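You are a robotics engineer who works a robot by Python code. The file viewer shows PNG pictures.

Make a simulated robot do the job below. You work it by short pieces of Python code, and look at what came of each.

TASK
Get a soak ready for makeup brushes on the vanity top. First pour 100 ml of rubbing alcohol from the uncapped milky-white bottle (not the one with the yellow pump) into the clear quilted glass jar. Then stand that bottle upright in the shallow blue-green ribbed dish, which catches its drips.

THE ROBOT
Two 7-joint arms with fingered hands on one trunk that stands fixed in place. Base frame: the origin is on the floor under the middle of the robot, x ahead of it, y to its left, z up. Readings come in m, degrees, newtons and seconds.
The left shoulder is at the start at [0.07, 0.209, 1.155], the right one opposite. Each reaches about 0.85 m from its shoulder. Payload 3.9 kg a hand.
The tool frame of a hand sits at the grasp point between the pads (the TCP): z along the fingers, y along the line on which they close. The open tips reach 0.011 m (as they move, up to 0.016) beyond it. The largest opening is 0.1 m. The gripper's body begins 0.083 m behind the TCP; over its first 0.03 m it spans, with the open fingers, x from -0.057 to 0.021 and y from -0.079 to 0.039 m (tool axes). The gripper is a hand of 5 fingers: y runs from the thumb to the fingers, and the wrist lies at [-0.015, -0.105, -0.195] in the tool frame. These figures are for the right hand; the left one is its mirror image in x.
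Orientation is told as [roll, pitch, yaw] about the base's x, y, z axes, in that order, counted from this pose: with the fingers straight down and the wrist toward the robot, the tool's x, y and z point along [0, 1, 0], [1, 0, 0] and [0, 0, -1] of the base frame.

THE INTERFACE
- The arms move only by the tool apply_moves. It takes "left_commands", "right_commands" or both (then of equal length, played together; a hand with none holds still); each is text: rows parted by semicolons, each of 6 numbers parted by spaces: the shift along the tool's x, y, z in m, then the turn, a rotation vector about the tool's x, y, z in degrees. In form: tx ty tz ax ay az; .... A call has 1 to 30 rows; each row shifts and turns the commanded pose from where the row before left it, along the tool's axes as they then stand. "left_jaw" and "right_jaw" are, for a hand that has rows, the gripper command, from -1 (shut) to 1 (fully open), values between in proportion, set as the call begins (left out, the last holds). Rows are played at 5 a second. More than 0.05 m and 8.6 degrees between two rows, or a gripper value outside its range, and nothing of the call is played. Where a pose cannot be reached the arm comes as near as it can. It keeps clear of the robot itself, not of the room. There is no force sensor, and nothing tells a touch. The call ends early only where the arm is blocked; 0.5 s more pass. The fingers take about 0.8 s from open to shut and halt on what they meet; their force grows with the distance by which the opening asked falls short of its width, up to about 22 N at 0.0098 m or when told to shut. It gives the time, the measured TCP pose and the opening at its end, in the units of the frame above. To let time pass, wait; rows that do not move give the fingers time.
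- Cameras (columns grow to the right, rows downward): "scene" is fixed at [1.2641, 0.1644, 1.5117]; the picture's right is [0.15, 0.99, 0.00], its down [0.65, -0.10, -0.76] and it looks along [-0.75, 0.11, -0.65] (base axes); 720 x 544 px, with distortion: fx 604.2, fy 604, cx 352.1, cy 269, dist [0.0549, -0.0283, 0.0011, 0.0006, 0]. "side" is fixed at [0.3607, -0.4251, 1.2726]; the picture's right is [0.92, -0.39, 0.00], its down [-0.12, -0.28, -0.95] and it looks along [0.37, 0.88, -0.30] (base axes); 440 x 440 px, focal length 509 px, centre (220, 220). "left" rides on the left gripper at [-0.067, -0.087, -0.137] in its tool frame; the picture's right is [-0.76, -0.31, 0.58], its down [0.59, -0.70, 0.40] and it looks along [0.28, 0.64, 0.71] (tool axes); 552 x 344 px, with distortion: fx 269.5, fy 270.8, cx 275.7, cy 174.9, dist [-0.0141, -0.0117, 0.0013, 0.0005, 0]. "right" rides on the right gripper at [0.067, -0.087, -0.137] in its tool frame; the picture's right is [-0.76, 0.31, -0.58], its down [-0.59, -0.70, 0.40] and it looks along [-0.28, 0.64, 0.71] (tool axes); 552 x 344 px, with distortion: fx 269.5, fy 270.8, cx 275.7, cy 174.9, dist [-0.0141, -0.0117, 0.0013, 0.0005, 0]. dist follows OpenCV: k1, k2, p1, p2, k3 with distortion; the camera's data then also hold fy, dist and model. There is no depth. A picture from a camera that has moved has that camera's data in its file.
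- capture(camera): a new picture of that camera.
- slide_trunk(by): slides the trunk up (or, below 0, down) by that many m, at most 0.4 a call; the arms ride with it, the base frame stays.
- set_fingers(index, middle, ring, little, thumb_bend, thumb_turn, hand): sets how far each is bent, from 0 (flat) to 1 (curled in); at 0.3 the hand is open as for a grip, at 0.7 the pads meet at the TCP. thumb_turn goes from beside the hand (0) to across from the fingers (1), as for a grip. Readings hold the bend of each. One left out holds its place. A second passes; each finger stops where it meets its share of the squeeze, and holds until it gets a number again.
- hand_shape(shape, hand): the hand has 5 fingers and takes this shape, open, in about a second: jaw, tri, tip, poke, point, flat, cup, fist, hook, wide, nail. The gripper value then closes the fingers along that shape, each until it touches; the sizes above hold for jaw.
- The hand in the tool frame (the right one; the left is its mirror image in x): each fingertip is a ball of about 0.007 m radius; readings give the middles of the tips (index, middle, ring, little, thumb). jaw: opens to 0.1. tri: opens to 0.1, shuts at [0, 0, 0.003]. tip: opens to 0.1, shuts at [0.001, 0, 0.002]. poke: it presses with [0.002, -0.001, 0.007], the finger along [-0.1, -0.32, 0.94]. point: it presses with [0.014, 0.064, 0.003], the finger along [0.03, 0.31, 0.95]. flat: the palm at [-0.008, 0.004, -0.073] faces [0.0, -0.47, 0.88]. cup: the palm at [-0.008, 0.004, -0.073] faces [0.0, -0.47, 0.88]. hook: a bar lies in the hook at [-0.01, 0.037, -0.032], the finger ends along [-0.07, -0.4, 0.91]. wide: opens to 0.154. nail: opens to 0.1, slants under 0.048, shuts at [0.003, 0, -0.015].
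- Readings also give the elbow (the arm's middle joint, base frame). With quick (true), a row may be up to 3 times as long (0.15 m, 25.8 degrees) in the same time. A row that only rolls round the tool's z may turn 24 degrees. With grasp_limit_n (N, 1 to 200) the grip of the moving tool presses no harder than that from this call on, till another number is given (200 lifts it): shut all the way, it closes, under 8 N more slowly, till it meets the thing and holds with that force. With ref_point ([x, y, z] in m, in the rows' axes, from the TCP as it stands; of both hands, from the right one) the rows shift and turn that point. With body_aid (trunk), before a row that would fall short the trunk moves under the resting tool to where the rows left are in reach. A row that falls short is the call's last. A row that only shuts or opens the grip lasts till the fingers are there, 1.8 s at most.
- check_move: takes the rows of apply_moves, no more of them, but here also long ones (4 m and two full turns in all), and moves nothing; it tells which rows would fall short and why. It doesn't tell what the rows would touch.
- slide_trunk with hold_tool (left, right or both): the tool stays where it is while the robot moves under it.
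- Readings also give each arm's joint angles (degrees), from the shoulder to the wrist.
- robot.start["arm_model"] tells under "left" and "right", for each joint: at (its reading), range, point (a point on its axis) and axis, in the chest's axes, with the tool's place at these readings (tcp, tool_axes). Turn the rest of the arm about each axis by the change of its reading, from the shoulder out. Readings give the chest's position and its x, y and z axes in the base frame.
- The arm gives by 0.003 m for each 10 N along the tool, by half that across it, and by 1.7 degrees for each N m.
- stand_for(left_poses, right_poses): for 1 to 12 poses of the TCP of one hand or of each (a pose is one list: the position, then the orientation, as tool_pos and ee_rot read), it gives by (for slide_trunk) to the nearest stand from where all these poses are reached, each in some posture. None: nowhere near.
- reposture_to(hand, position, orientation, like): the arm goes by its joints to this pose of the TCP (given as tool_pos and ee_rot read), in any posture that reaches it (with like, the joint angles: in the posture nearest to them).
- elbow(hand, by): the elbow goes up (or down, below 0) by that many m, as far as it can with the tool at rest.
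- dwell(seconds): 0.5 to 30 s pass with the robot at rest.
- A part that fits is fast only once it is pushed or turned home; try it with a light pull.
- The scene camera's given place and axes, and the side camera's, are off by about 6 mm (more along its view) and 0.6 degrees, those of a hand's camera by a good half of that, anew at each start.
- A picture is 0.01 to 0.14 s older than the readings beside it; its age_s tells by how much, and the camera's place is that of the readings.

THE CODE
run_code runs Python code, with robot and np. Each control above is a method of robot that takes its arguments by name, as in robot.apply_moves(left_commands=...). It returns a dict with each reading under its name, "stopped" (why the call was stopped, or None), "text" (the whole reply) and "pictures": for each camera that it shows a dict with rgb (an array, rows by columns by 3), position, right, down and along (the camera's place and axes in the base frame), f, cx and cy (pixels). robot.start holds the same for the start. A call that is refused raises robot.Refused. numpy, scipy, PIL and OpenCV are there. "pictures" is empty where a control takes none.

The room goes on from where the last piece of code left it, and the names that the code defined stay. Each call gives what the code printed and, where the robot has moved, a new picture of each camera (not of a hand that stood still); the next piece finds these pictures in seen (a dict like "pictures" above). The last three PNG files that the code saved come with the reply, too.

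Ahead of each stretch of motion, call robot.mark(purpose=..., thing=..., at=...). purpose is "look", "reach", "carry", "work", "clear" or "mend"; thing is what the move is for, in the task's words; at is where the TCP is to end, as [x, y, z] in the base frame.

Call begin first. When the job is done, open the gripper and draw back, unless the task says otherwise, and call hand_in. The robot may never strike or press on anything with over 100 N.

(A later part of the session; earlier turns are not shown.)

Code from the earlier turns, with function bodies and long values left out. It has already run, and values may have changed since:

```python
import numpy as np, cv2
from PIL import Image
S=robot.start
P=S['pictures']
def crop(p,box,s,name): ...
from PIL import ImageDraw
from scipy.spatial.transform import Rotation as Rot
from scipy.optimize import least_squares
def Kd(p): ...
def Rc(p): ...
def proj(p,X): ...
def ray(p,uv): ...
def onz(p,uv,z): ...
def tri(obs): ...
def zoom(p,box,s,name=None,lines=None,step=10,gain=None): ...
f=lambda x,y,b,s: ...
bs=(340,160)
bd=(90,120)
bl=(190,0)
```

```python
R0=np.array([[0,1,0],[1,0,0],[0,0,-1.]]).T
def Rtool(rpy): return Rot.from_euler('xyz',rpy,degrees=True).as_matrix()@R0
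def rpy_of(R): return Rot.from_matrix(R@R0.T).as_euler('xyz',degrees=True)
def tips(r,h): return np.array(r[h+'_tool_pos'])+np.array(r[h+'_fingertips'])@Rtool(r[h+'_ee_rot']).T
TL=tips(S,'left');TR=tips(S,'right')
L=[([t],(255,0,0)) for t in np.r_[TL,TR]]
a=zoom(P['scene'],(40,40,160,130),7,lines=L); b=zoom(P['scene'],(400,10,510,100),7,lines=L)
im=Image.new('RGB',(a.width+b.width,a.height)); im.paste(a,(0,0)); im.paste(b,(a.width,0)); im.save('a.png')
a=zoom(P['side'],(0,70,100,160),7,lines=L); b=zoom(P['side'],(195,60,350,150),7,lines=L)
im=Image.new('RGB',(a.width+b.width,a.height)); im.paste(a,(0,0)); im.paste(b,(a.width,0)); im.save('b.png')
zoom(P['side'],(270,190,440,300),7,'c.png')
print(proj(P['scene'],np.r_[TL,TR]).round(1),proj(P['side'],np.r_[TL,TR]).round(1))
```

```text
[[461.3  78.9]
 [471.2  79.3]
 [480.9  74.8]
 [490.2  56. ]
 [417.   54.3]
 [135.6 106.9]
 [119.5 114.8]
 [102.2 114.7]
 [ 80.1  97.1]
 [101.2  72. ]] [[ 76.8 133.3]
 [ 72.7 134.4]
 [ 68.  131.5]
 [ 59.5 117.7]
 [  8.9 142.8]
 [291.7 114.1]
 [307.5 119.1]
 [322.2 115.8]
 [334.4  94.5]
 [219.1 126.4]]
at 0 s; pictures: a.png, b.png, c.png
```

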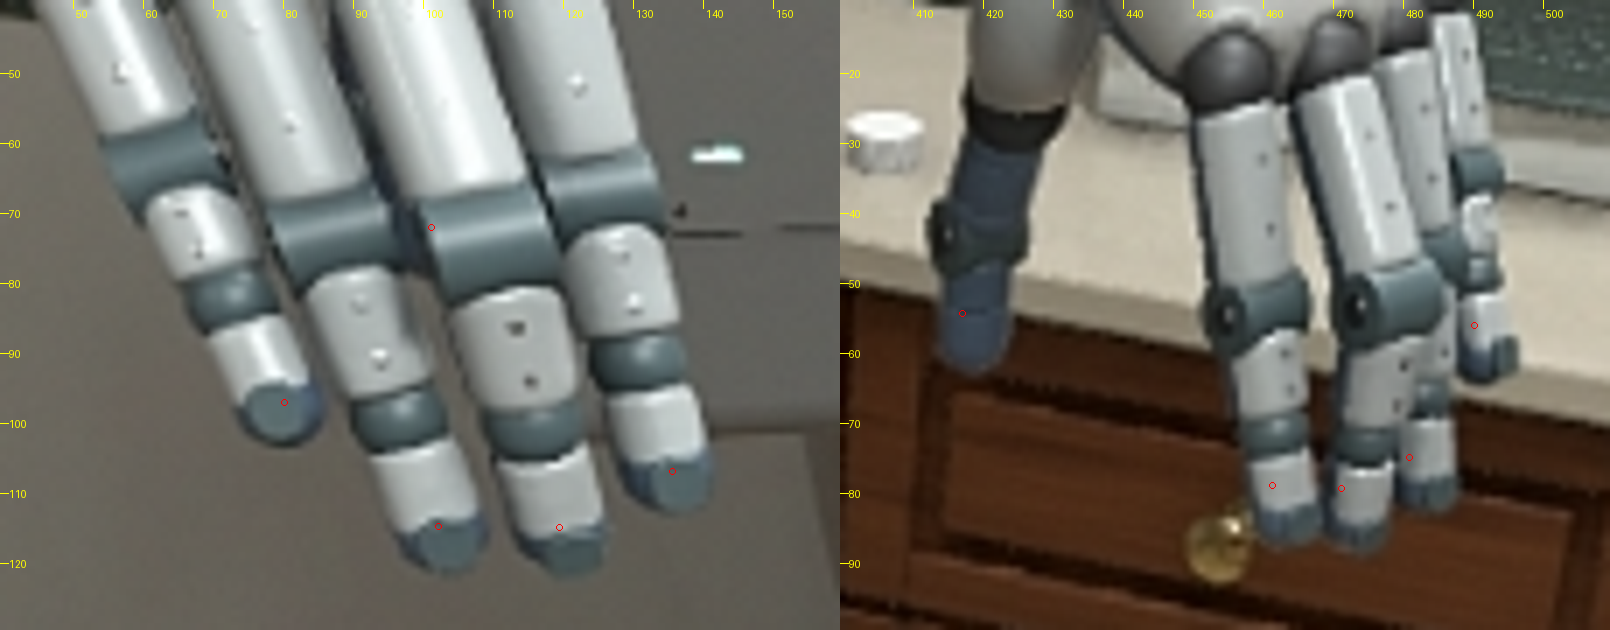

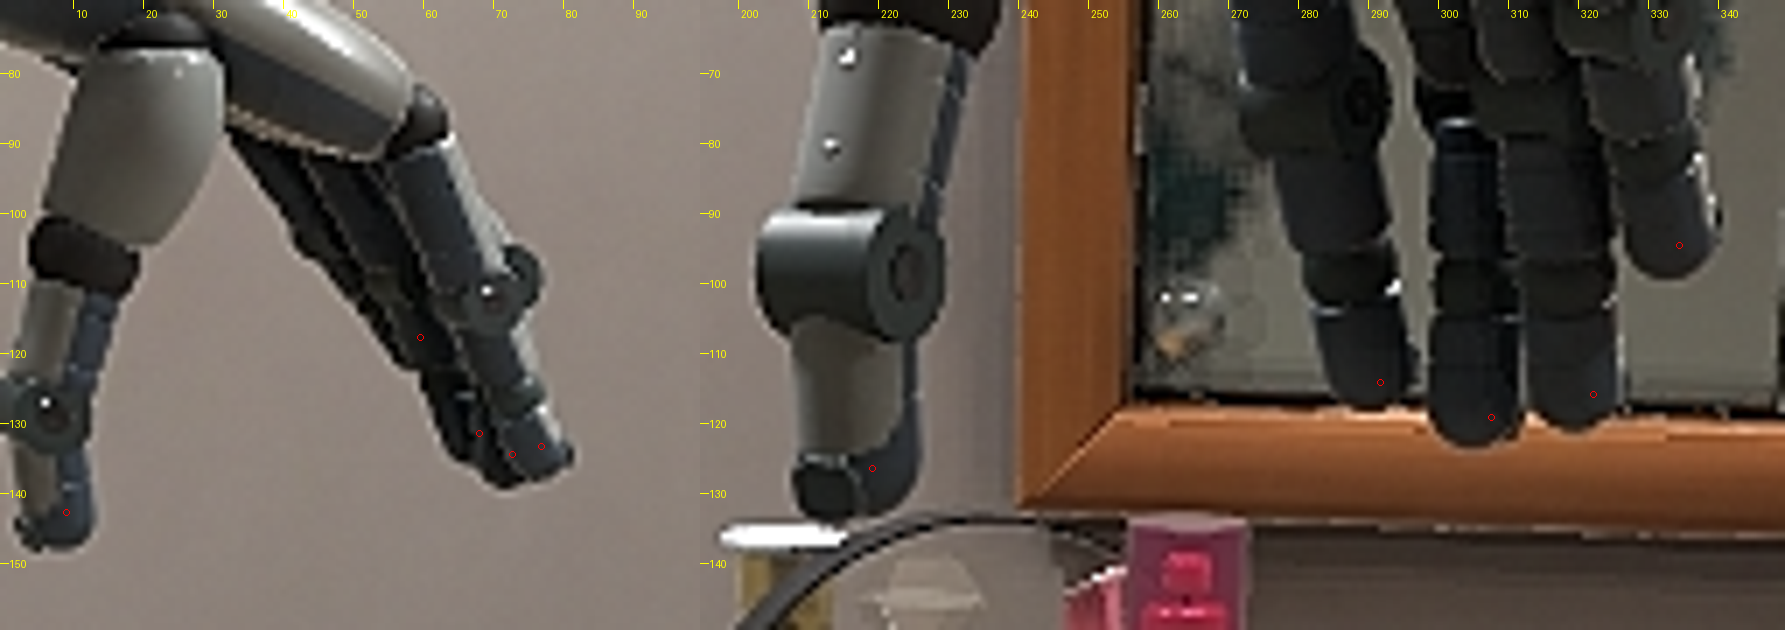

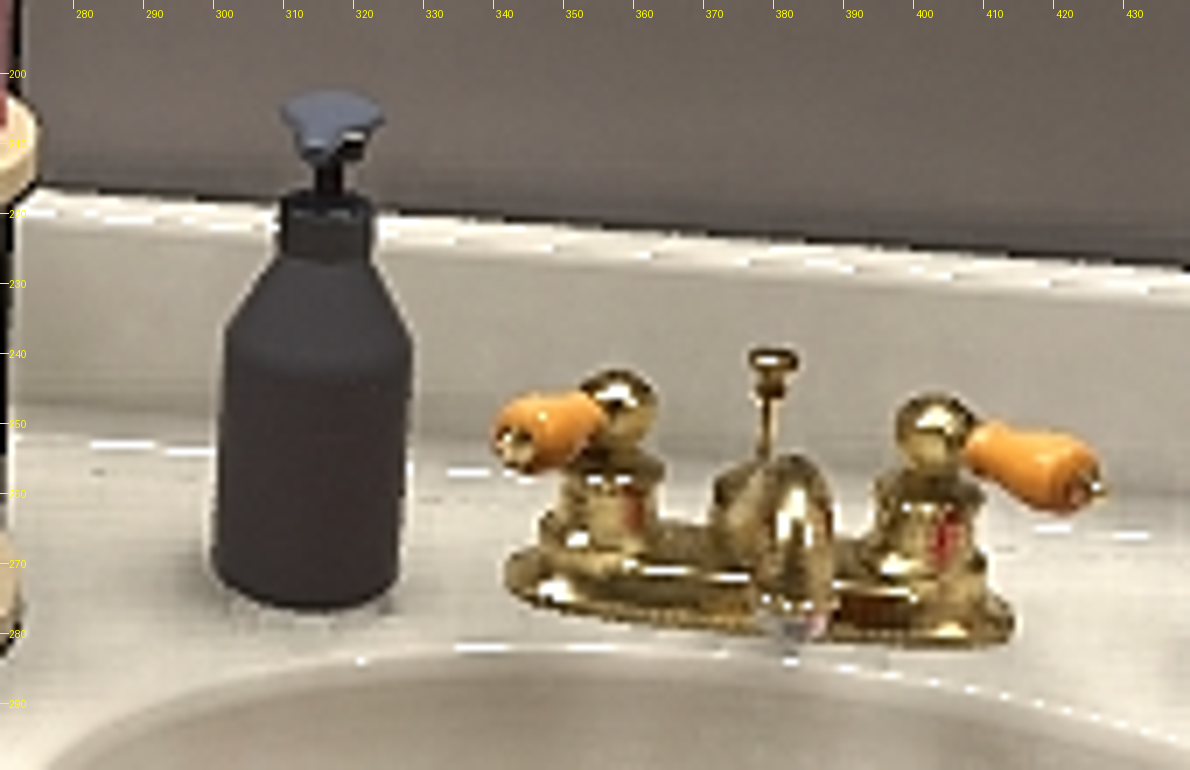

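```python
def Z(box,s): return lambda *pts: [(box[0]+x/s-0.5,box[1]+y/s-0.5) for x,y in pts]
sc_j=Z((220,400),10); sd_j=Z((325,290),10); rt=Z((0,0),5); sc_d=Z((350,290),8); sd_d=Z((160,270),9); lf_d=Z((340,0),5)
sc_b=Z((470,225),8); sd_b=Z((130,185),8); lf_b=Z((270,85),10); sd_f=Z((270,190),7); lf0=Z((190,0),3.5)
pts={
 'tube':dict(scene=sc_d((520,182)),side=sd_b((239,1102)),left=lf_d((366,902)),right=rt((80,568))),
 's1':dict(scene=sc_d((1057,583)),left=lf_d((107,716)),right=rt((308,346))),
 's2':dict(side=sd_d((548,250)),right=rt((417,367))),
 's3':dict(scene=sc_d((975,835)),right=rt((514,377)),side=sd_d((703,228))),
 'black':dict(scene=sc_d((848,337)),side=sd_d((220,270)),right=rt((210,395))),
 'drain':dict(left=lf_d((315,250)),right=rt((1008,550))),
 'knobL':dict(side=sd_f((617,408)),right=rt((1048,183))),
 'knobR':dict(side=sd_f((935,433)),right=rt((1199,255))),
 'rod':dict(side=sd_f((773,360)),right=rt((1136,180))),
 'hL':dict(side=sd_f((545,428)),right=rt((1018,206)),left=lf0((531,68))),
 'mouth':dict(scene=sc_b((522,142)),side=sd_b((408,86)),left=lf_b((198,190))),
}
circ={
 'dish':(dict(scene=sc_d((76,612),(380,385),(714,640),(410,882),(170,445),(600,462),(620,825),(170,790)),
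         side=sd_d((373,412),(650,281),(946,420),(670,556),(470,308),(850,318),(860,520),(470,520)),
         right=rt((340,555),(465,449),(673,590),(540,697),(610,492),(430,672)),
         left=lf_d((480,423),(622,525),(410,692),(275,560),(360,455),(560,632))),[0.706,0.321,0.8276,0.057]),
 'dfloor':(dict(scene=sc_d((370,537),(630,745),(148,700),(540,585),(220,580)),
         side=sd_d((655,425),(460,490),(860,495)),
         right=rt((480,515),(626,612),(378,592),(580,550)),
         left=lf_d((485,495),(584,560),(322,610),(390,522))),[0.706,0.321,0.80,0.045]),
 'jar':(dict(scene=sc_j((460,160),(172,410),(410,614),(702,360),(270,235),(250,565),(620,540),(630,225)),
         side=sd_j((213,245),(380,165),(626,292),(520,200),(580,345)),
         right=rt((1090,703),(1168,785),(1110,840),(1028,765))),[0.84,0.128,0.89,0.031]),
}
fixed=[('scene',TR[0],(134.3,106.3)),('scene',TR[1],(119.8,115.7)),('scene',TR[2],(102.5,115.2)),('scene',TR[3],(79.3,97.0)),
 ('scene',TL[0],(463.2,82.0)),('scene',TL[1],(473.6,83.0)),('scene',TL[2],(483.2,77.5)),('scene',TL[3],(491.7,59.5)),('scene',TL[4],(418.2,57.5)),
 ('side',TR[0],(289.7,111.5)),('side',TR[1],(305,117)),('side',TR[2],(319.3,114.7)),('side',TR[3],(333,93)),('side',TR[4],(217,126)),
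 ('side',TL[0],(76,133.5)),('side',TL[1],(72,135)),('side',TL[4],(8,143.3))]
cams=['scene','side','left','right']
def adj(p,d):
    q=dict(p); R=Rot.from_rotvec(d[3:]).as_matrix()@Rc(p).T
    q['position']=np.array(p['position'])+d[:3]; q['right'],q['down'],q['along']=R.T
    return q
th=np.linspace(0,2*np.pi,361)
def circle(c,r=None): 
    if r is None: r=c[3]
    return np.c_[c[0]+r*np.cos(th),c[1]+r*np.sin(th),c[2]+0*th]
def cres(p,c,uvs):
    out=[]
    C=proj(p,circle(c))
    for uv in uvs:
        i=np.argmin(np.linalg.norm(C[:-1]-uv,axis=1)); t=C[i+1]-C[i-1 if i else -2]; t/=np.linalg.norm(t)
        out.append(t[0]*(uv[1]-C[i,1])-t[1]*(uv[0]-C[i,0]))
    return out
x0=np.r_[np.zeros(24),np.concatenate([tri([(P[c],o[0]) for c,o in v.items()])[0] for v in pts.values()]),np.concatenate([v[1] for v in circ.values()])]
def res(x):
    Q={c:adj(P[c],x[6*i:6*i+6]) for i,c in enumerate(cams)}; r=[]
    for i,c in enumerate(cams):
        k=1 if i<2 else 0.55
        r+=list(x[6*i:6*i+3]/(0.004*k))+list(x[6*i+3:6*i+6]/(np.radians(0.4)*k))
    j=24
    for v in pts.values():
        for c,o in v.items(): r+=list((proj(Q[c],x[j:j+3])[0]-o[0])/0.6)
        j+=3
    for v,_ in circ.values():
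        for c,o in v.items(): r+=list(np.array(cres(Q[c],x[j:j+4],o))/0.5)
        j+=4
    for c,X,uv in fixed: r+=list((proj(Q[c],X)[0]-uv)/1.3)
    return np.array(r)
sol=least_squares(res,x0,loss='soft_l1',x_scale=0.001)
x=sol.x; print(np.sqrt(np.mean(sol.fun**2)))
D={c:x[6*i:6*i+6] for i,c in enumerate(cams)}
for c in cams: print(c,(D[c][:3]*1000).round(1),np.degrees(D[c][3:]).round(2))
Q={c:adj(P[c],D[c]) for c in cams}
j=24; G={}
for k in pts: G[k]=x[j:j+3]; j+=3
for k in circ: G[k]=x[j:j+4]; j+=4
for k in G: print(k,G[k].round(4))
print(tri([(Q['scene'],f(103,448,bs,3.5)),(Q['side'],f(97,868,bd,3.6)),(Q['left'],lf_d((660,1140))[0])]))
```

```text
0.704645052601587
scene [-4.1  0.  -1.5] [0.42 0.11 0.25]
side [ 1.3 -1.7 -3.2] [ 0.26  0.   -0.02]
left [-2.2 -2.8 -0. ] [-0.18  0.19  0.01]
right [ 0.4 -0.9  7.1] [-0.09 -0.07 -0.14]
tube [0.5843 0.3724 0.8175]
s1 [0.6965 0.4503 0.8114]
s2 [0.7288 0.4316 0.8129]
s3 [0.7583 0.4134 0.8211]
black [0.6477 0.4211 0.8302]
drain [1.0354 0.3258 0.692 ]
knobL [1.082  0.4566 0.8579]
knobR [1.1593 0.3952 0.859 ]
rod [1.1313 0.4409 0.873 ]
hL [1.036  0.4333 0.8679]
mouth [0.6719 0.4992 1.0155]
dish [0.7057 0.3201 0.8323 0.0573]
dfloor [0.7057 0.3202 0.8047 0.0443]
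jar [0.84   0.1265 0.897  0.0306]
(array([0.49333057, 0.31239033, 0.79758763]), [array([-0.5, -0.3]), array([ 1. , -0.2]), array([-0.6,  1. ])])
at 0 s; pictures: none, as the robot has not moved
```

```python
def rrect(cx,cy,z,a,b,r,yaw,n=10):
    o=[]
    for k,(sx,sy) in enumerate([(1,1),(-1,1),(-1,-1),(1,-1)]):
        t=np.linspace(k*np.pi/2,(k+1)*np.pi/2,n)
        o.append(np.c_[sx*(a-r)+r*np.cos(t),sy*(b-r)+r*np.sin(t)])
    o=np.concatenate(o); o=np.r_[o,o[:1]]
    c,s=np.cos(np.radians(yaw)),np.sin(np.radians(yaw))
    return np.c_[cx+c*o[:,0]-s*o[:,1],cy+s*o[:,0]+c*o[:,1],np.full(len(o),z)]
from scipy.spatial import ConvexHull
sil={'scene':sc_b((226,320),(200,440),(170,560),(140,700),(110,880),(98,950),(130,1030),(215,1130),(300,1125),(400,1100),(470,1080),(728,380),(715,450),(300,262),(670,290)),
 'side':sd_b((560,270),(563,500),(566,700),(567,840),(264,245)),
 'left':lf_b((490,150),(600,310),(720,470),(840,650),(882,750),(780,835),(680,890),(610,918),(500,835),(350,700),(230,585),(160,500),(135,380)),
 'right':rt((302,30),(298,150),(292,300))}
def bmodel(v):
    cx,cy,a,b,r,yaw,zs=v
    return np.r_[rrect(cx,cy,0.803,a,b,r,yaw),rrect(cx,cy,zs,a,b,r,yaw),circle([cx,cy,0.992,0.014])[::20]]
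def bres(v):
    M=bmodel(v); o=[]
    for c,uv in sil.items():
        h=ConvexHull(proj(Q[c],M)).equations
        o+=[np.max(h[:,:2]@u+h[:,2]) for u in uv]
    o+=[(v[0]-G['mouth'][0])/0.001,(v[1]-G['mouth'][1])/0.001]
    return np.array(o)
best=None
for y0 in (100,120,140):
    s=least_squares(bres,[0.672,0.499,0.04,0.028,0.01,y0,0.97],x_scale=[.001]*5+[1,.001],loss='soft_l1')
    print(s.x.round(4),s.cost)
    if best is None or s.cost<best.cost: best=s
B=best.x; print(best.fun.round(1))
def bl(z,B=B): return rrect(B[0],B[1],z,B[2],B[3],B[4],B[5])
L=[(bl(0.803),(255,0,0)),(bl(B[6]),(255,0,0)),(bl(0.87),(0,160,255)),(circle([*G['mouth'],0.0125]),(0,255,0))]
zoom(Q['scene'],(470,225,580,380),8,'a.png',L)
zoom(Q['side'],(130,185,230,330),8,'b.png',L)
zoom(Q['left'],(270,85,380,190),10,'c.png',L)
```

```text
[6.72300e-01 5.00700e-01 3.49000e-02 2.42000e-02 2.20000e-03 9.86143e+01
 9.76100e-01] 5.45761913112955
[6.72300e-01 5.00700e-01 3.49000e-02 2.42000e-02 2.20000e-03 9.86143e+01
 9.76100e-01] 5.457619131129211
[ 6.72400e-01  5.00800e-01  3.35000e-02  2.30000e-02 -1.30000e-03
  9.77556e+01  9.74800e-01] 5.462998002250336
[ 0.1  0.1  0.6  0.6 -0.4 -0.8  0.2 -0.9  1.   0.9  0.5 -1.   0.  -0.7
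  0.4  0.1  0.1  0.1 -0.1  0.1  0.7 -0.3 -0.5 -1.1 -0.4 -1.1 -0.  -0.2
  0.3  0.6  0.2 -0.1  0.3  0.1 -0.  -0.5  0.4  1.5]
at 0 s; pictures: a.png, b.png, c.png
```

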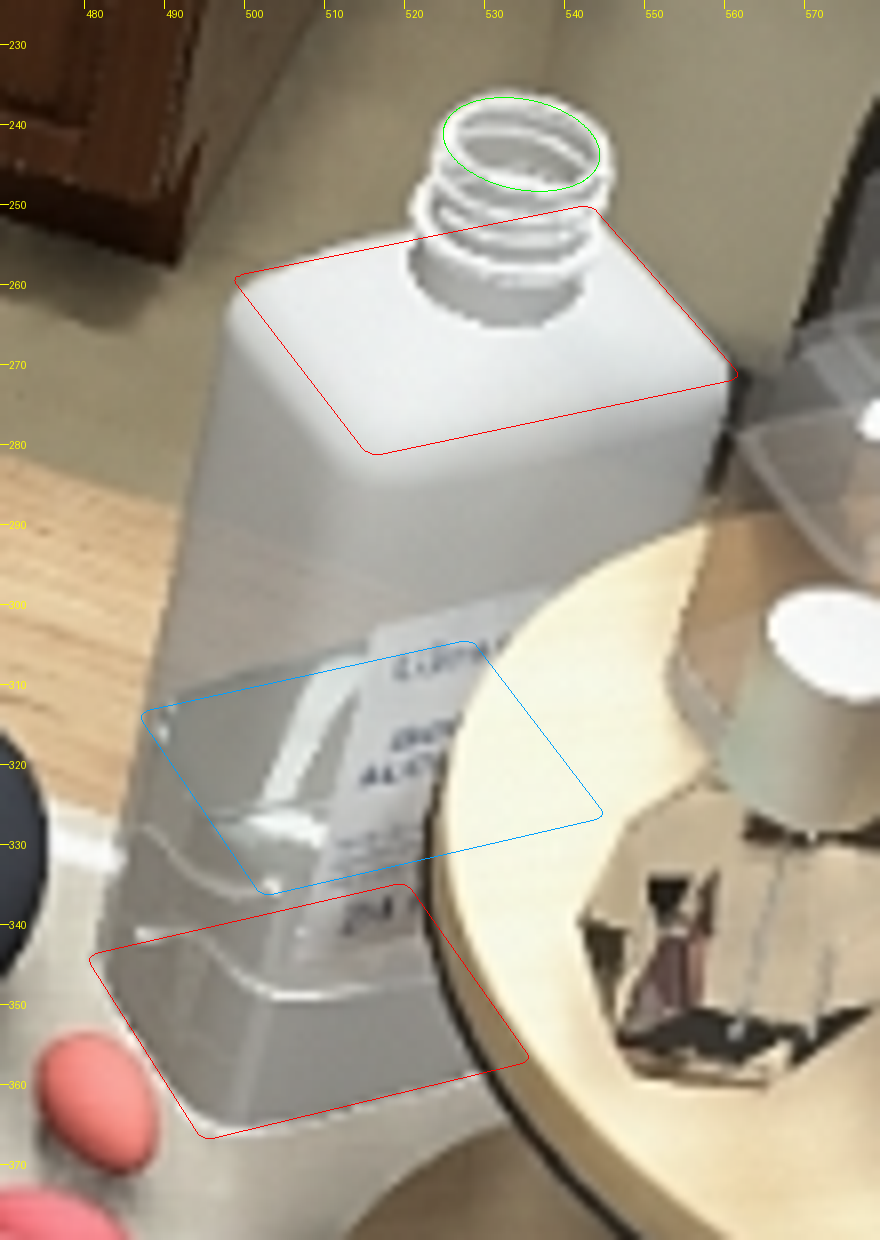

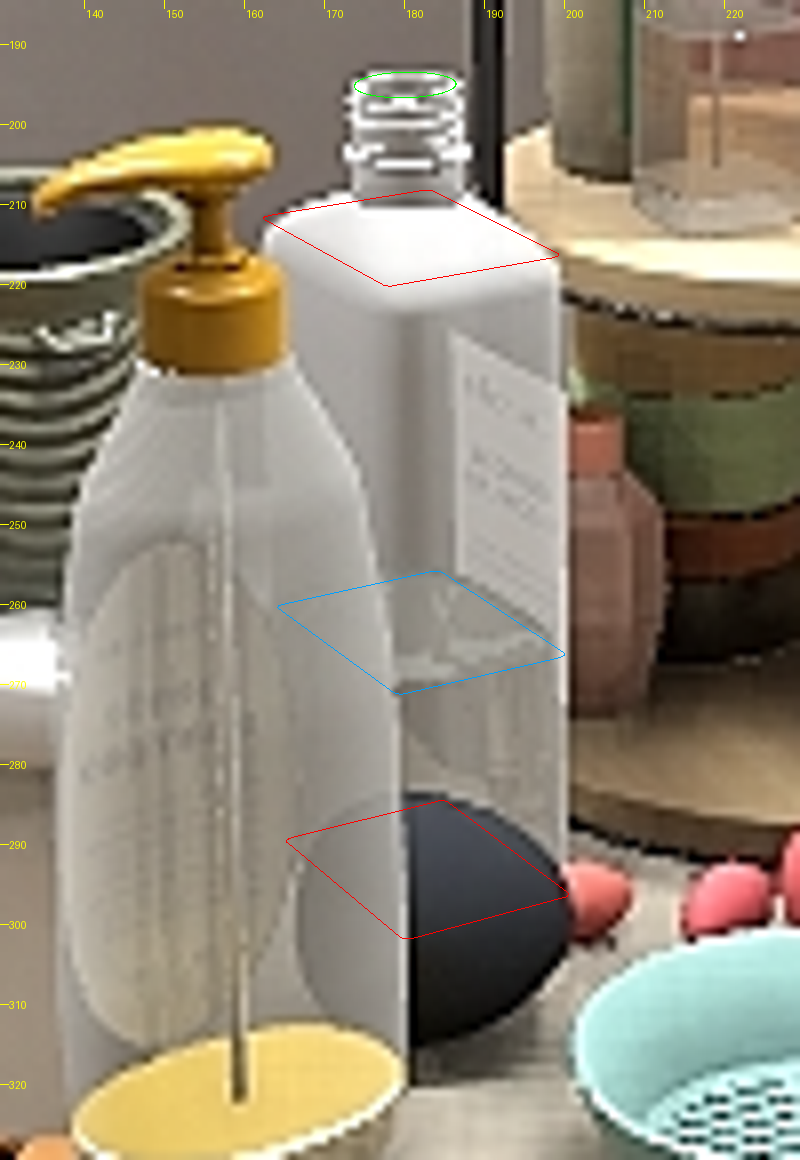

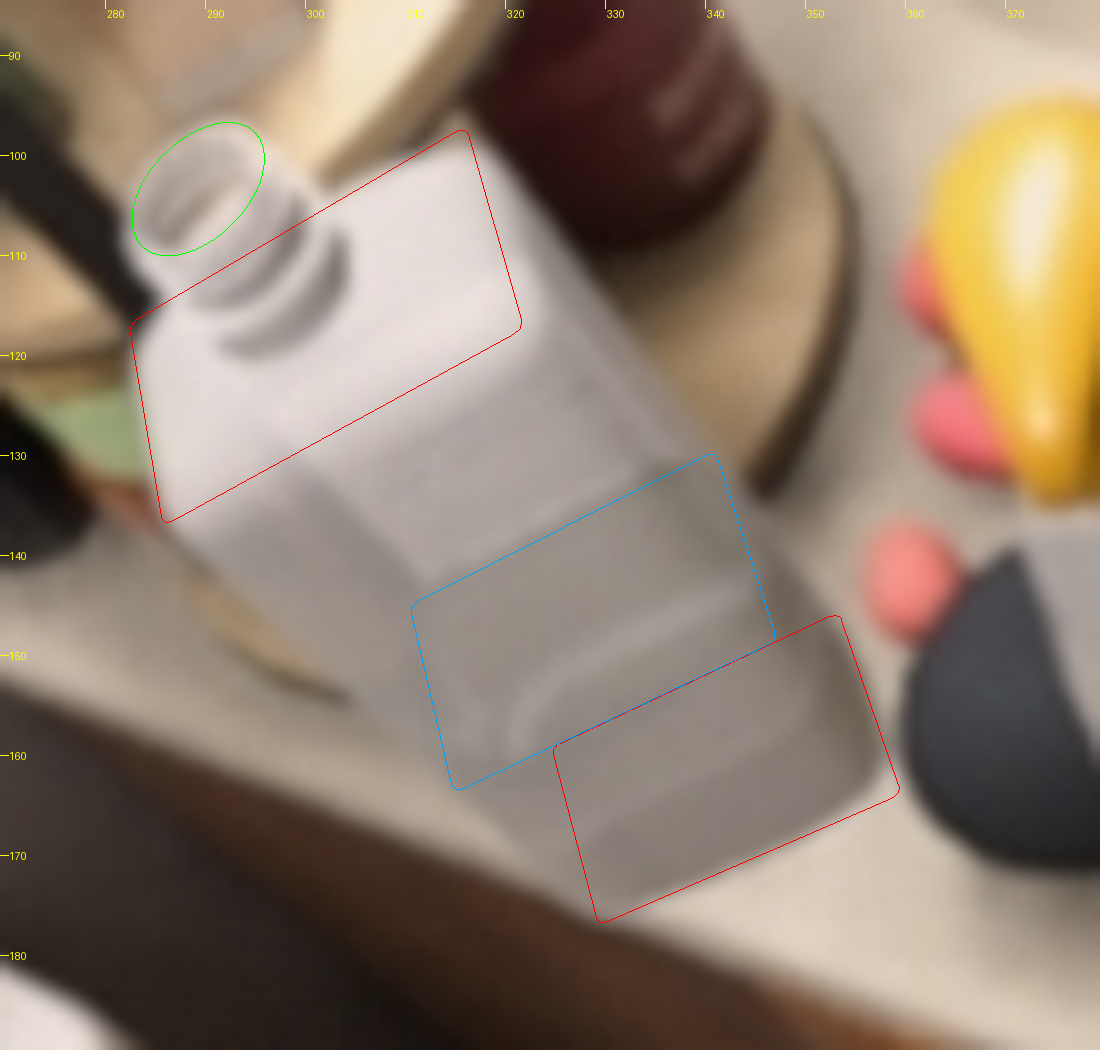

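```python
for r in (0.006,0.009,0.012):
    s=least_squares(lambda v:bres([v[0],v[1],v[2],v[3],r,v[4],v[5]]),[0.672,0.499,0.037,0.026,99,0.97],x_scale=[.001]*4+[1,.001],loss='soft_l1')
    print(r,s.x.round(4),s.cost)
sc0=Z((340,160),3.5); sd0=Z((90,120),3.6)
def fitcirc(obs,c0):
    s=least_squares(lambda c:np.concatenate([cres(Q[k],c,o) for k,o in obs.items()]),c0,x_scale=0.001)
    return s.x,s.fun.round(1)
up,e=fitcirc(dict(scene=sc0((648,570),(700,485),(720,730),(880,830),(1050,855),(1200,770),(1226,700)),side=sd0((668,318),(520,358),(400,340),(620,348),(385,293)),left=lf0((470,200),(400,335),(205,350))),[0.82,0.55,0.97,0.11]);print(up,e)
lo,e=fitcirc(dict(scene=sc0((582,830),(620,755),(640,980),(1082,980)),side=sd0((660,555),(520,597),(410,585)),right=rt((400,275),(520,302),(670,215)),left=lf0((572,385),(545,450))),[0.82,0.55,0.81,0.11]);print(lo,e)
print('handle top',tri([(Q['scene'],sc0((1060,235))[0]),(Q['side'],sd0((520,50))[0]),(Q['left'],lf0((150,40))[0])]))
print('pump tip',tri([(Q['scene'],sc0((293,100))[0]),(Q['side'],sd0((163,326))[0]),(Q['left'],lf_d((177,668))[0])]))
print('pump top',tri([(Q['scene'],sc0((302,128))[0]),(Q['side'],sd0((240,297))[0]),(Q['left'],lf_d((172,520))[0])]))
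print('tall bottle top',tri([(Q['scene'],sc0((1082,187))[0]),(Q['side'],sd0((422,60))[0]),(Q['left'],lf0((95,160))[0])]))
print('pink top',tri([(Q['scene'],sc0((1062,392))[0]),(Q['side'],sd0((630,55))[0])]))
print('clear top',tri([(Q['scene'],sc0((880,333))[0]),(Q['side'],sd0((468,160))[0]),(Q['left'],lf0((257,178))[0])]))
print('pot',tri([(Q['scene'],sc0((1190,365))[0]),(Q['side'],sd0((143,338))[0])]))
for nm,c,uv in [('edge','left',lf0((985,800))[0]),('edge','left',lf0((500,617))[0]),('edge','left',lf0((240,515))[0]),('front','scene',(272,415)),('front','scene',(175,543)),('front','right',rt((1300,988))[0])]:
    print(nm,onz(Q[c],uv,0.798).round(3))
pl,e=fitcirc(dict(scene=sc_d((365,130),(480,50),(680,240),(560,312))),[0.584,0.372,0.8175,0.03]);
for uv in sc_d((365,130),(480,50),(680,240),(560,312),(430,255),(600,100),(400,70),(640,295)): print(onz(Q['scene'],uv,0.8175).round(3))
L=[(circle(up),(255,0,0)),(circle(lo),(255,0,0))]
zoom(Q['scene'],(470,180,720,500),4,'a.png',L)
zoom(Q['left'],(170,0,380,344),4,'b.png',L)
zoom(Q['side'],(0,120,290,440),4,'c.png',L)
```

```text
0.006 [6.72200e-01 5.00700e-01 3.57000e-02 2.52000e-02 9.92397e+01 9.74900e-01] 5.916294895839485
0.009 [6.72100e-01 5.00700e-01 3.65000e-02 2.59000e-02 9.95595e+01 9.74000e-01] 7.036833075007316
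0.012 [6.719000e-01 5.007000e-01 3.720000e-02 2.670000e-02 1.000044e+02
 9.731000e-01] 8.980547036164461
[0.80730503 0.54287045 0.96689901 0.09287292] [-0.   0.6 -0.1  1.   1.1 -2.   1.3 -0.9  0.5 -0.2  0.5 -0.3 -0.9 -0.9
  0.5]
[0.80516959 0.5463938  0.81696482 0.09302866] [ 0.2 -0.3 -0.6  0.   0.9 -1.1  0.   0.6  1.  -0.7  0.3 -0.3]
handle top (array([0.8029933 , 0.53694991, 1.12821191]), [array([-2.8,  4.7]), array([-0.9, -1.7]), array([-1.1, -0.2])])
pump tip (array([0.55042404, 0.37679423, 1.03268341]), [array([0.2, 0.5]), array([-0.3, -0.5]), array([ 0.5, -0. ])])
pump top (array([0.58484037, 0.37059299, 1.0427026 ]), [array([-0.3,  0.3]), array([-0.9,  0.4]), array([-0.7, -1.4])])
tall bottle top (array([0.75927575, 0.57455132, 1.1167947 ]), [array([-0.1,  0.2]), array([-0. , -0.1]), array([-0.2, -0.1])])
pink top (array([0.86113302, 0.51007265, 1.12373623]), [array([-0.7,  1.9]), array([-0.5, -0.8])])
clear top (array([0.76361597, 0.51957244, 1.06589409]), [array([-0.4,  0.7]), array([-0.7,  0.5]), array([-0.7, -1.1])])
pot (array([0.62808627, 0.76746804, 0.91002642]), [array([-0.1,  0.3]), array([-0.1, -0.3])])
edge [0.494 0.312 0.798]
edge [0.647 0.526 0.798]
edge [0.806 0.742 0.798]
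front [0.737 0.133 0.798]
front [0.899 0.013 0.798]
front [ 0.939 -0.005  0.798]
[0.565 0.344 0.818]
[0.545 0.373 0.818]
[0.605 0.4   0.818]
[0.621 0.372 0.818]
[0.602 0.35  0.818]
[0.563 0.394 0.818]
[0.549 0.355 0.818]
[0.619 0.389 0.818]
at 0 s; pictures: a.png, b.png, c.png
```

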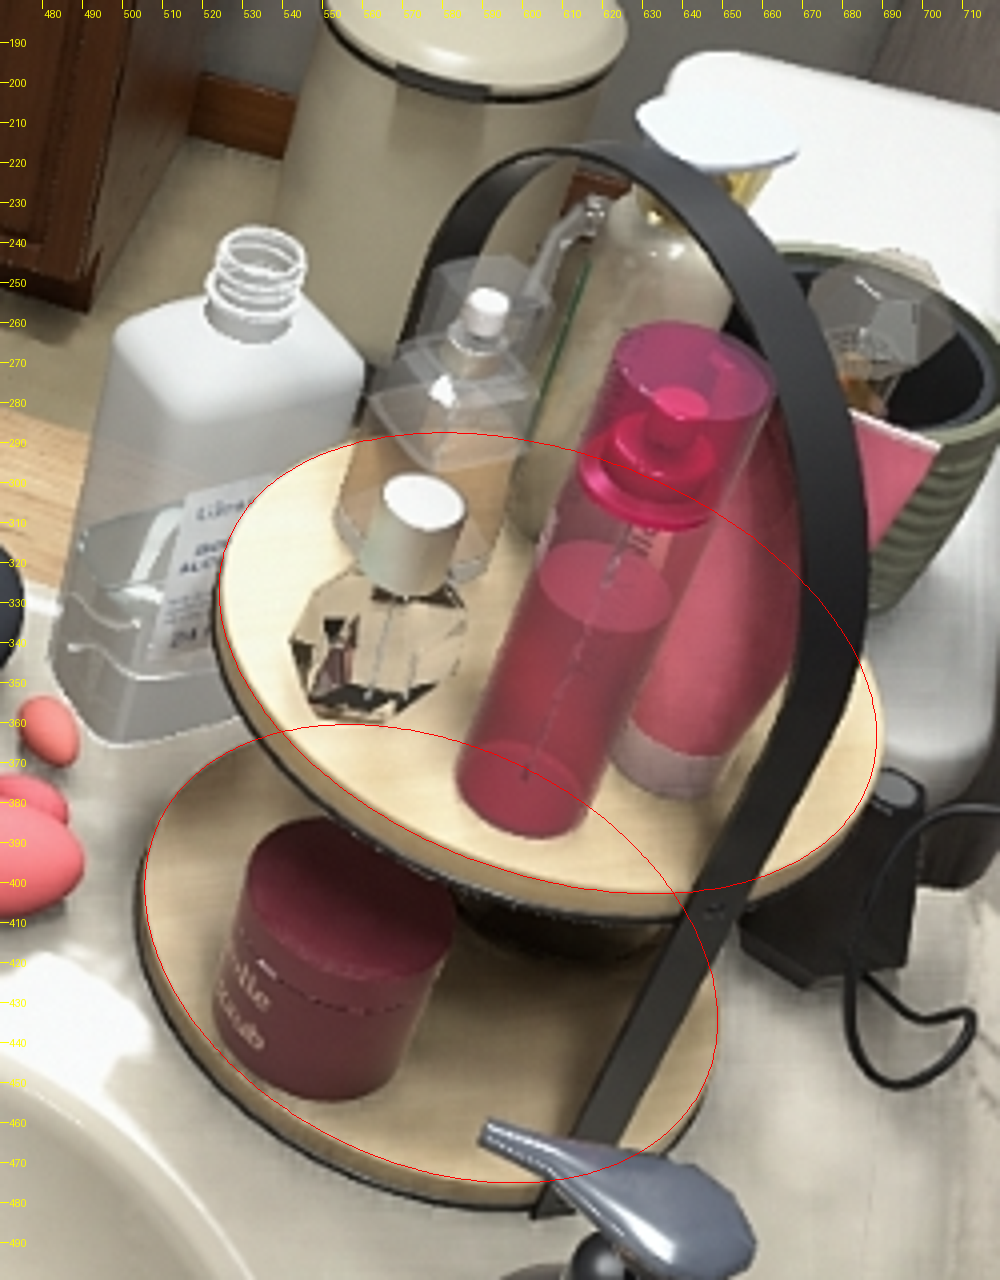

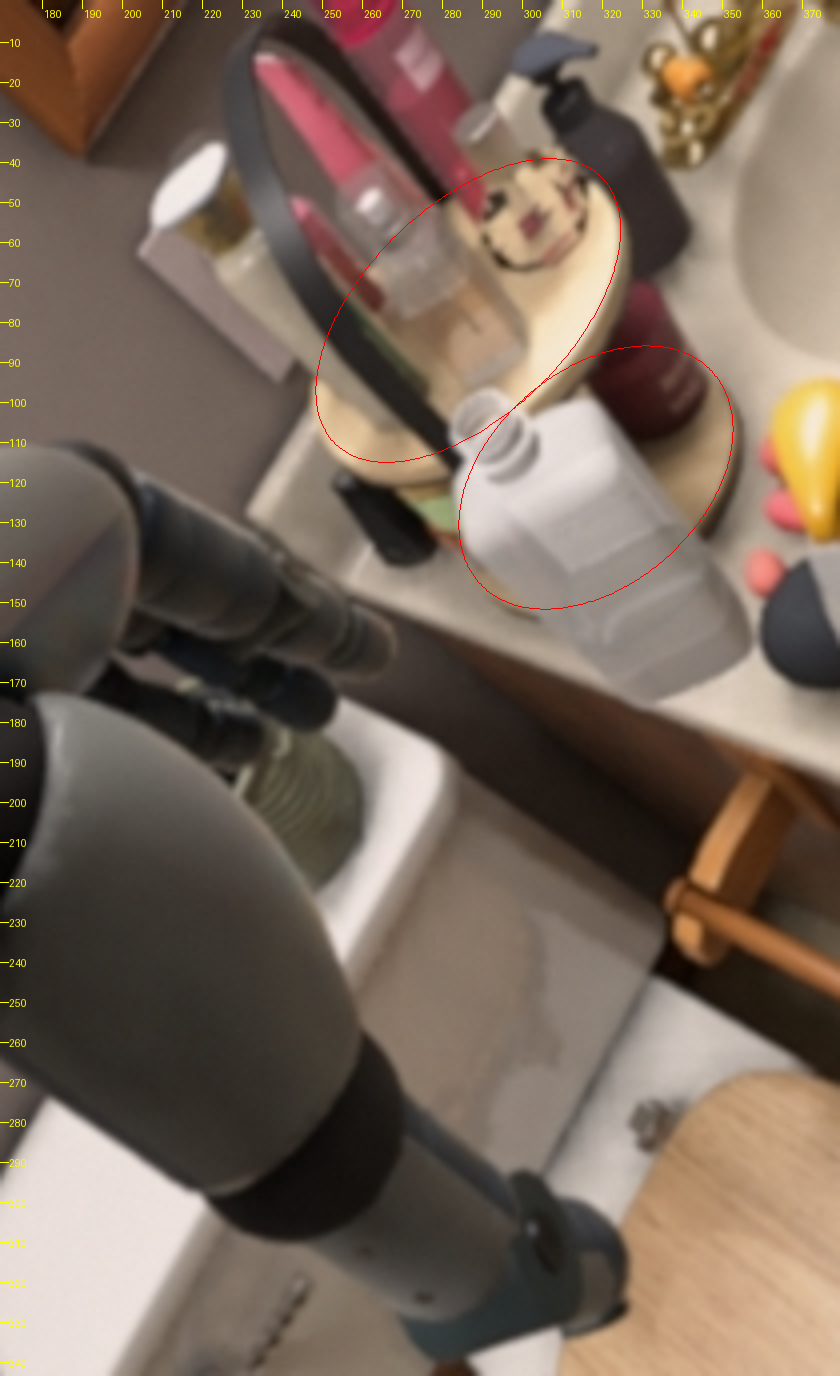

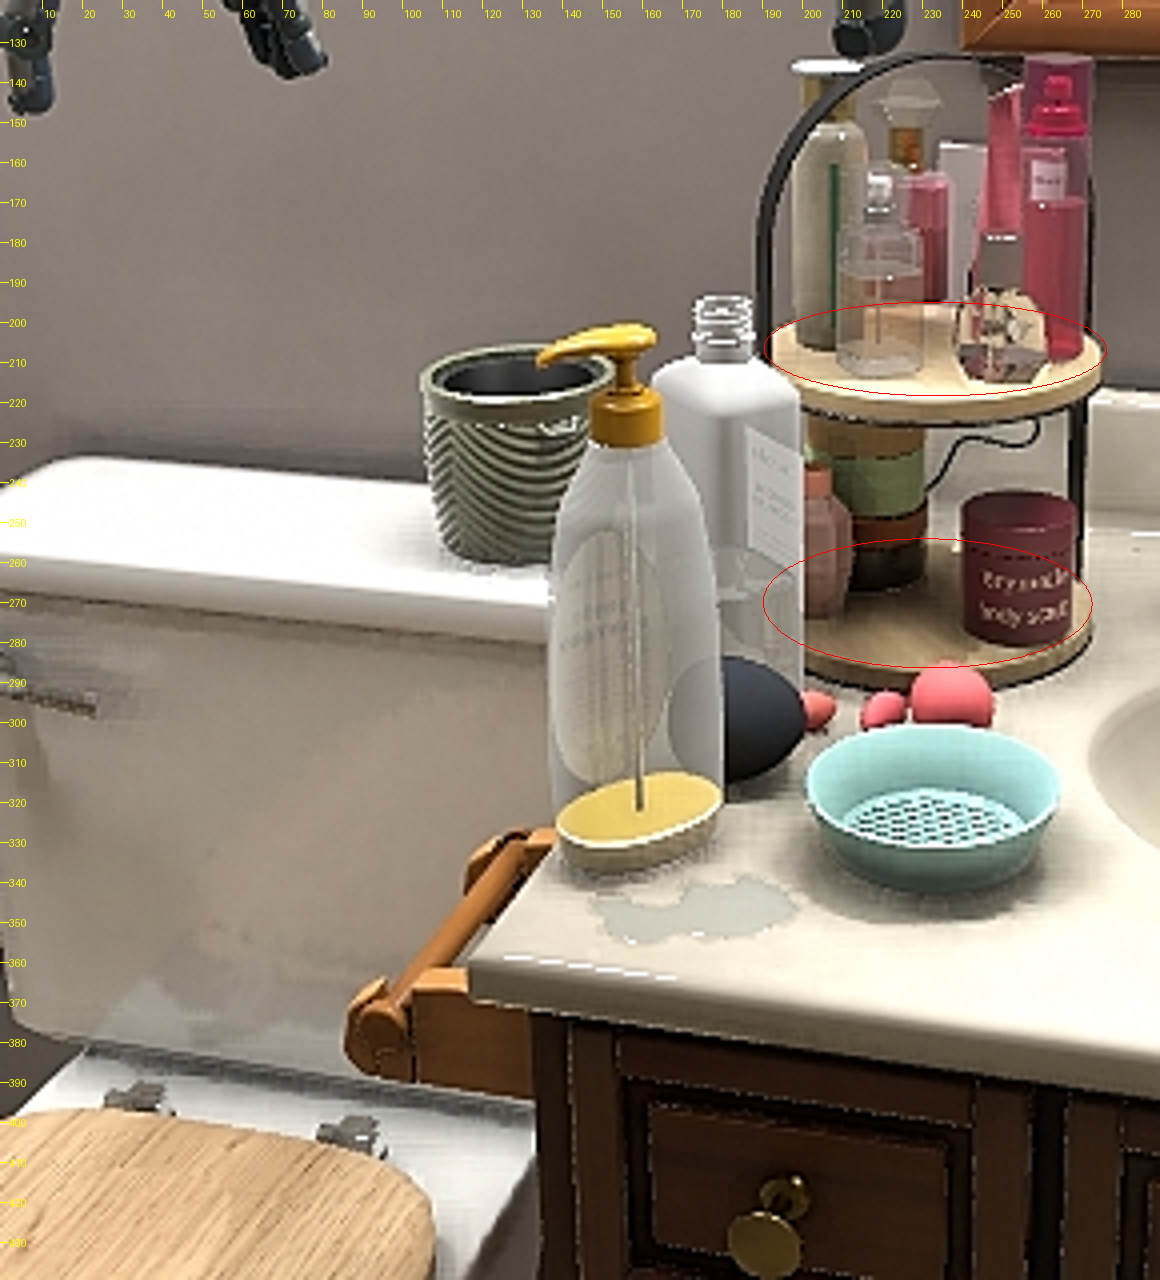

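```python
AM=S['arm_model']['left']; q0=np.array(AM['at']); RNG=np.array(AM['range']); CH=np.array(S['chest position'])
PT=np.array(AM['point']); AX=np.array(AM['axis']); AX/=np.linalg.norm(AX,axis=1)[:,None]
U,_,Vt=np.linalg.svd(np.array(AM['tool_axes']).T); TA=U@Vt
def fk(q,full=False,ch=None):
    ch=CH if ch is None else ch
    R=np.eye(3);t=np.zeros(3);J=[]
    for i in range(7):
        J.append(R@PT[i]+t+ch)
        Ri=Rot.from_rotvec(AX[i]*np.radians(q[i]-q0[i])).as_matrix()
        t=R@(PT[i]-Ri@PT[i])+t; R=R@Ri
    p=R@np.array(AM['tcp'])+t+ch
    return (p,R@TA,np.array(J)) if full else (p,R@TA)
def ik(p,R,qs,w=1e-4):
    def r(q):
        a,b=fk(q); return np.r_[(a-p),0.2*Rot.from_matrix(b@R.T).as_rotvec(),w*np.radians(q-qs)*10]
    s=least_squares(r,np.clip(qs,RNG[:,0]+1.01,RNG[:,1]-1.01),bounds=(RNG[:,0]+1,RNG[:,1]-1),x_scale=50,max_nfev=60)
    return s.x,np.linalg.norm(s.fun[:6])
def Rz(d): return Rot.from_euler('z',d,degrees=True).as_matrix()
def Rx(d): return Rot.from_euler('x',d,degrees=True).as_matrix()
def Ry(d): return Rot.from_euler('y',d,degrees=True).as_matrix()
# bottle frame: X = heading (normal of the broad face), Y = left, Z = up
PITCH=10
RBT=Ry(PITCH)@np.array([[0,0,1],[0,-1,0],[1,0,0.]]).T
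BC=np.array([0.672,0.5005,0.80]); HB=9.5
TB=np.array([-0.002,0,0.105])
pg=BC+Rz(HB)@TB; Rg=Rz(HB)@RBT
print(pg,Rg.round(3),rpy_of(Rg))
rng=np.random.default_rng(0); sols=[]
for k in range(40):
    qs=rng.uniform(RNG[:,0],RNG[:,1]) if k else q0
    q,e=ik(pg,Rg,qs)
    if e<1e-3: sols.append(q)
for q in sorted(sols,key=lambda q:q[2]): print(q.round(0),fk(q,True)[2][3].round(2))
```

```text
[0.67002743 0.5001699  0.905     ] [[ 0.171  0.165  0.971]
 [ 0.029 -0.986  0.163]
 [ 0.985  0.    -0.174]] [ 80.    0.  -80.5]
[  29.   26. -146.   59.   58.   84.   -8.] [0.21 0.35 0.95]
[  34.   19. -135.   59.   41.   92.  -14.] [0.24 0.32 0.95]
[ 59.   8. -95.  59. -16. 115. -41.] [0.31 0.28 1.01]
[ 61.   8. -93.  59. -19. 116. -42.] [0.32 0.28 1.02]
[  83.   13.  -59.   59. -163. -115. -165.] [0.34 0.3  1.11]
[103.  36. -18.  59. -98.  90. -67.] [0.3  0.39 1.18]
[105.  41. -12.  59. 125. -85. 163.] [0.29 0.4  1.18]
[106.  46.  -4.  59. 115. -80. 161.] [0.27 0.42 1.18]
[106.  48.  -1.  59. 111. -78. 160.] [0.26 0.42 1.18]
[ 105.   55.   12.   59. -123.   70.  -60.] [0.24 0.44 1.17]
[ 104.   56.   14.   59. -125.   69.  -60.] [0.24 0.44 1.17]
[102.  60.  22.  59.  84. -65. 158.] [0.23 0.45 1.16]
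[ 98.  64.  33.  59.  75. -61. 159.] [0.22 0.46 1.15]
[ 92.  66.  44.  59.  66. -58. 160.] [0.21 0.46 1.14]
[  88.   68.   51.   59. -149.   56.  -48.] [0.2  0.47 1.13]
[  77.   70.   69.   59. -159.   53.  -43.] [0.19 0.47 1.12]
[  72.   71.   77.   59. -163.   52.  -41.] [0.18 0.47 1.11]
[ 64.  71.  88.  59.  38. -51. 169.] [0.18 0.47 1.1 ]
[ 58.  71.  98.  59.  32. -50. 171.] [0.18 0.47 1.09]
[ 58.  71.  98.  59.  32. -50. 171.] [0.18 0.47 1.09]
[ 58.  71.  98.  59.  32. -50. 171.] [0.18 0.47 1.09]
[ 58.  71.  98.  59.  32. -50. 171.] [0.18 0.47 1.09]
[ 35.  67. 133.  59. 163.  49. -24.] [0.16 0.47 1.06]
[ 35.  67. 133.  59. 163.  49. -24.] [0.16 0.47 1.06]
at 0 s; pictures: none, as the robot has not moved
```

```python
from scipy.spatial.transform import Slerp
JAR=np.array([0.840,0.1265,0.897]); DISH=np.array([0.7057,0.3202,0.805])
HM=0.2155; LIPB=np.array([0,-0.0125,HM])
def tool_from_bottle(pb,Rb): return pb+Rb@TB, Rb@RBT
HP=12
def pourpose(t,zl,back=0.008,hp=HP):
    Rb=Rz(hp)@Rx(t); lip=np.array([JAR[0],JAR[1],zl])+Rz(hp)@np.array([0,back,0])
    return tool_from_bottle(lip-Rb@LIPB,Rb)
def interp(keys,n=6):
    out=[keys[0]]
    for (p0,Ra),(p1,Rb) in zip(keys[:-1],keys[1:]):
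        sl=Slerp([0,1],Rot.from_matrix([Ra,Rb]))
        for s in np.linspace(0,1,n+1)[1:]: out.append((p0+(p1-p0)*s,sl(s).as_matrix()))
    return out
hdir=Rz(HB)[:,0]; ldir=Rz(HB)[:,1]
keys=[(pg-0.10*hdir+0.02*ldir+[0,0,0.03],Rg),(pg,Rg),(pg+[-0.02,0,0.24],Rg),(np.array([0.76,0.29,1.14]),Rz(HP)@Rx(30)@RBT),pourpose(75,0.96),pourpose(95,0.915),pourpose(70,0.97),
      tool_from_bottle(DISH+[0,0,0.06],Rz(55)),tool_from_bottle(DISH,Rz(55)),tool_from_bottle(DISH+[-0.07,-0.10,0.05],Rz(55))]
path=interp(keys,4)
def ik2(p,R,qs):
    mid=RNG.mean(1);half=(RNG[:,1]-RNG[:,0])/2
    def r(q):
        a,b=fk(q); u=np.abs(q-mid)/half
        return np.r_[(a-p),0.2*Rot.from_matrix(b@R.T).as_rotvec(),2e-3*np.radians(q-qs),0.004*np.maximum(u-0.8,0)]
    s=least_squares(r,np.clip(qs,RNG[:,0]+1.01,RNG[:,1]-1.01),bounds=(RNG[:,0]+1,RNG[:,1]-1),x_scale=50,max_nfev=40)
    return s.x,np.linalg.norm(s.fun[:6])
np.set_printoptions(suppress=True,linewidth=170)
for qc in ([29,26,-146,59,58,84,-8],[61,8,-93,59,-19,116,-42],[103,36,-18,59,-98,90,-67],[104,56,14,59,-125,69,-60],[92,66,44,59,66,-58,160],[58,71,98,59,32,-50,171],[35,67,133,59,163,49,-24]):
    q=np.array(qc,float); print('cand',qc)
    for i,(p,R) in enumerate(path):
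        q,e=ik2(p,R,q)
        if i%4==0: print('  ',i//4,q.round(0),round(e,4),fk(q,True)[2][3].round(2))
```

```text
cand [29, 26, -146, 59, 58, 84, -8]
   0 [  11.   22. -135.   85.   56.   94.   -1.] 0.0 [0.14 0.33 0.9 ]
   1 [  34.   20. -136.   59.   43.   92.  -13.] 0.0 [0.23 0.33 0.95]
   2 [  50.   24. -140.   78.   22.  111.    8.] 0.0 [0.28 0.34 1.01]
   3 [  62.  -14. -146.   83.  -28.   99.   -3.] 0.0 [0.33 0.15 1.05]
   4 [  54.  -22. -146.   59.  -51.   58.   -3.] 0.0021 [0.31 0.12 1.01]
   5 [  57.  -22. -146.   49.  -74.   53.    4.] 0.0078 [0.31 0.12 1.03]
   6 [  53.  -22. -146.   61.  -46.   59.   -3.] 0.0 [0.3  0.12 1.01]
   7 [  32.  -22. -146.   93.   -0.   41.   43.] 0.0479 [0.24 0.12 0.94]
   8 [  27.  -22. -146.   87.   11.   28.   40.] 0.0383 [0.22 0.12 0.92]
   9 [  20.  -22. -146.  107.   19.   66.   23.] 0.1328 [0.19 0.12 0.91]
cand [61, 8, -93, 59, -19, 116, -42]
   0 [  47.    2. -102.   85.  -15.  139.  -43.] 0.0 [0.28 0.25 0.96]
   1 [ 59.   8. -96.  59. -15. 115. -40.] 0.0 [0.31 0.28 1.01]
   2 [  71.    8. -116.   78.  -26.  134.  -22.] 0.0 [0.34 0.27 1.08]
   3 [  68.  -21. -135.   83.  -37.   99.  -11.] 0.0 [0.33 0.12 1.07]
   4 [  54.  -22. -146.   59.  -51.   58.   -3.] 0.0021 [0.31 0.12 1.01]
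   5 [  57.  -22. -146.   49.  -74.   53.    4.] 0.0078 [0.31 0.12 1.03]
   6 [  53.  -22. -146.   61.  -46.   59.   -3.] 0.0 [0.3  0.12 1.01]
   7 [  32.  -22. -146.   93.   -0.   41.   43.] 0.0479 [0.24 0.12 0.94]
   8 [  27.  -22. -146.   87.   11.   28.   40.] 0.0383 [0.22 0.12 0.92]
   9 [  20.  -22. -146.  107.   19.   66.   23.] 0.1328 [0.19 0.12 0.91]
cand [103, 36, -18, 59, -98, 90, -67]
   0 [ 124.   39.  -32.   85. -109.  100.  -83.] 0.0 [0.26 0.4  1.26]
   1 [103.  35. -19.  59. -97.  91. -67.] 0.0 [0.3  0.38 1.18]
   2 [ 140.   22.  -42.   78. -105.   93.  -51.] 0.0 [0.25 0.34 1.34]
   3 [138. -12. -31.  83. -84.  52. -43.] 0.0 [0.28 0.16 1.35]
   4 [113.  -5.  -3.  60. -74.  -9. -70.] 0.0001 [0.35 0.18 1.24]
   5 [107.  -7.  -1.  53. -70. -29. -80.] 0.0 [0.35 0.17 1.21]
   6 [113.  -6.  -5.  61. -74.  -4. -68.] 0.0 [0.35 0.18 1.24]
   7 [124. -12. -12.  97.   7.  59. -94.] 0.0 [0.32 0.15 1.29]
   8 [ 115.   -7.   -9.   91.    5.   65. -101.] 0.0 [0.34 0.18 1.25]
   9 [ 131.  -10.    8.  111.   12.   78. -116.] 0.0 [0.3  0.15 1.32]
cand [104, 56, 14, 59, -125, 69, -60]
   0 [ 139.   58.  -23.   85. -123.   76.  -73.] 0.0 [0.18 0.46 1.24]
   1 [ 106.   48.    0.   59. -114.   77.  -64.] 0.0 [0.26 0.42 1.18]
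   2 [ 151.   36.  -28.   78. -119.   74.  -45.] 0.0 [0.2  0.39 1.34]
   3 [144.   3. -15.  83. -93.  36. -44.] 0.0 [0.26 0.23 1.37]
   4 [113.  -4.  -2.  60. -76. -10. -69.] 0.0001 [0.35 0.19 1.24]
   5 [107.  -7.   1.  53. -72. -29. -79.] 0.0 [0.35 0.17 1.21]
   6 [113.  -5.  -5.  61. -76.  -4. -66.] 0.0 [0.35 0.18 1.24]
   7 [124. -12. -12.  97.   7.  59. -94.] 0.0 [0.32 0.15 1.29]
   8 [ 115.   -7.   -9.   91.    5.   65. -101.] 0.0 [0.34 0.18 1.25]
   9 [ 131.  -10.    8.  111.   12.   78. -116.] 0.0 [0.3  0.15 1.32]
cand [92, 66, 44, 59, 66, -58, 160]
   0 [ 95.  94.  57.  85.  36. -47. 164.] 0.0001 [0.07 0.5  1.14]
   1 [ 85.  69.  56.  59.  57. -55. 162.] 0.0 [0.2  0.47 1.13]
   2 [157.  44. -22.  80.  90. -63. 171.] 0.0077 [0.17 0.42 1.33]
   3 [145.   9.  -8.  83.  97. -30. 152.] 0.0 [0.26 0.26 1.37]
   4 [113.  -5.  -3.  60. 101.  10. 105.] 0.0001 [0.35 0.19 1.24]
   5 [107.  -9.  -3.  53.  98.  27.  86.] 0.0 [0.35 0.17 1.21]
   6 [113.  -5.  -4.  61. 101.   5. 112.] 0.0001 [0.35 0.19 1.24]
   7 [125. -22. -31.  93. 163. -31. 166.] 0.0751 [0.31 0.11 1.29]
   8 [116. -22. -34.  87. 163. -30. 170.] 0.0868 [0.33 0.12 1.25]
   9 [143. -22. -13. 110. 163. -30. 157.] 0.1069 [0.26 0.11 1.35]
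cand [58, 71, 98, 59, 32, -50, 171]
   0 [ 56.  94.  94.  85.  42. -48. 161.] 0.0 [0.08 0.5  1.15]
   1 [ 63.  71.  90.  59.  37. -51. 169.] 0.0 [0.18 0.47 1.1 ]
   2 [157.  44. -22.  80.  90. -63. 171.] 0.0077 [0.17 0.42 1.33]
   3 [145.   9.  -8.  83.  97. -30. 152.] 0.0 [0.26 0.26 1.37]
   4 [113.  -5.  -3.  60. 101.  10. 105.] 0.0001 [0.35 0.19 1.24]
   5 [107.  -9.  -3.  53.  98.  27.  86.] 0.0 [0.35 0.17 1.21]
   6 [113.  -5.  -4.  61. 101.   5. 112.] 0.0001 [0.35 0.19 1.24]
   7 [125. -22. -31.  93. 163. -31. 166.] 0.0751 [0.31 0.11 1.29]
   8 [116. -22. -34.  87. 163. -30. 170.] 0.0868 [0.33 0.12 1.25]
   9 [143. -22. -13. 110. 163. -30. 157.] 0.1069 [0.26 0.11 1.35]
cand [35, 67, 133, 59, 163, 49, -24]
   0 [ 16.  82. 146.  69. 163.  62. -24.] 0.0408 [0.11 0.49 1.11]
   1 [ 31.  65. 140.  59. 157.  49. -21.] 0.0 [0.16 0.46 1.05]
   2 [ 58.  85. 131.  78. 140.  46.  17.] 0.0 [0.12 0.49 1.15]
   3 [ 86.  56. 109.  83.  62.  47.  70.] 0.0 [0.25 0.43 1.15]
   4 [82. 30. 86. 60. 28. 54. 68.] 0.0 [0.33 0.33 1.12]
   5 [85. 22. 77. 53. 22. 64. 60.] 0.0 [0.35 0.29 1.12]
   6 [81. 31. 89. 61. 30. 51. 70.] 0.0 [0.33 0.33 1.11]
   7 [ 49.  51. 120.  97. -34.  67. 164.] 0.0 [0.23 0.42 1.04]
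   8 [ 40.  46. 124.  91. -42.  62. 169.] 0.0 [0.22 0.4  1.  ]
   9 [ 39.  43. 123. 111. -50.  88. 152.] 0.0 [0.23 0.39 0.99]
at 0 s; pictures: none, as the robot has not moved
```

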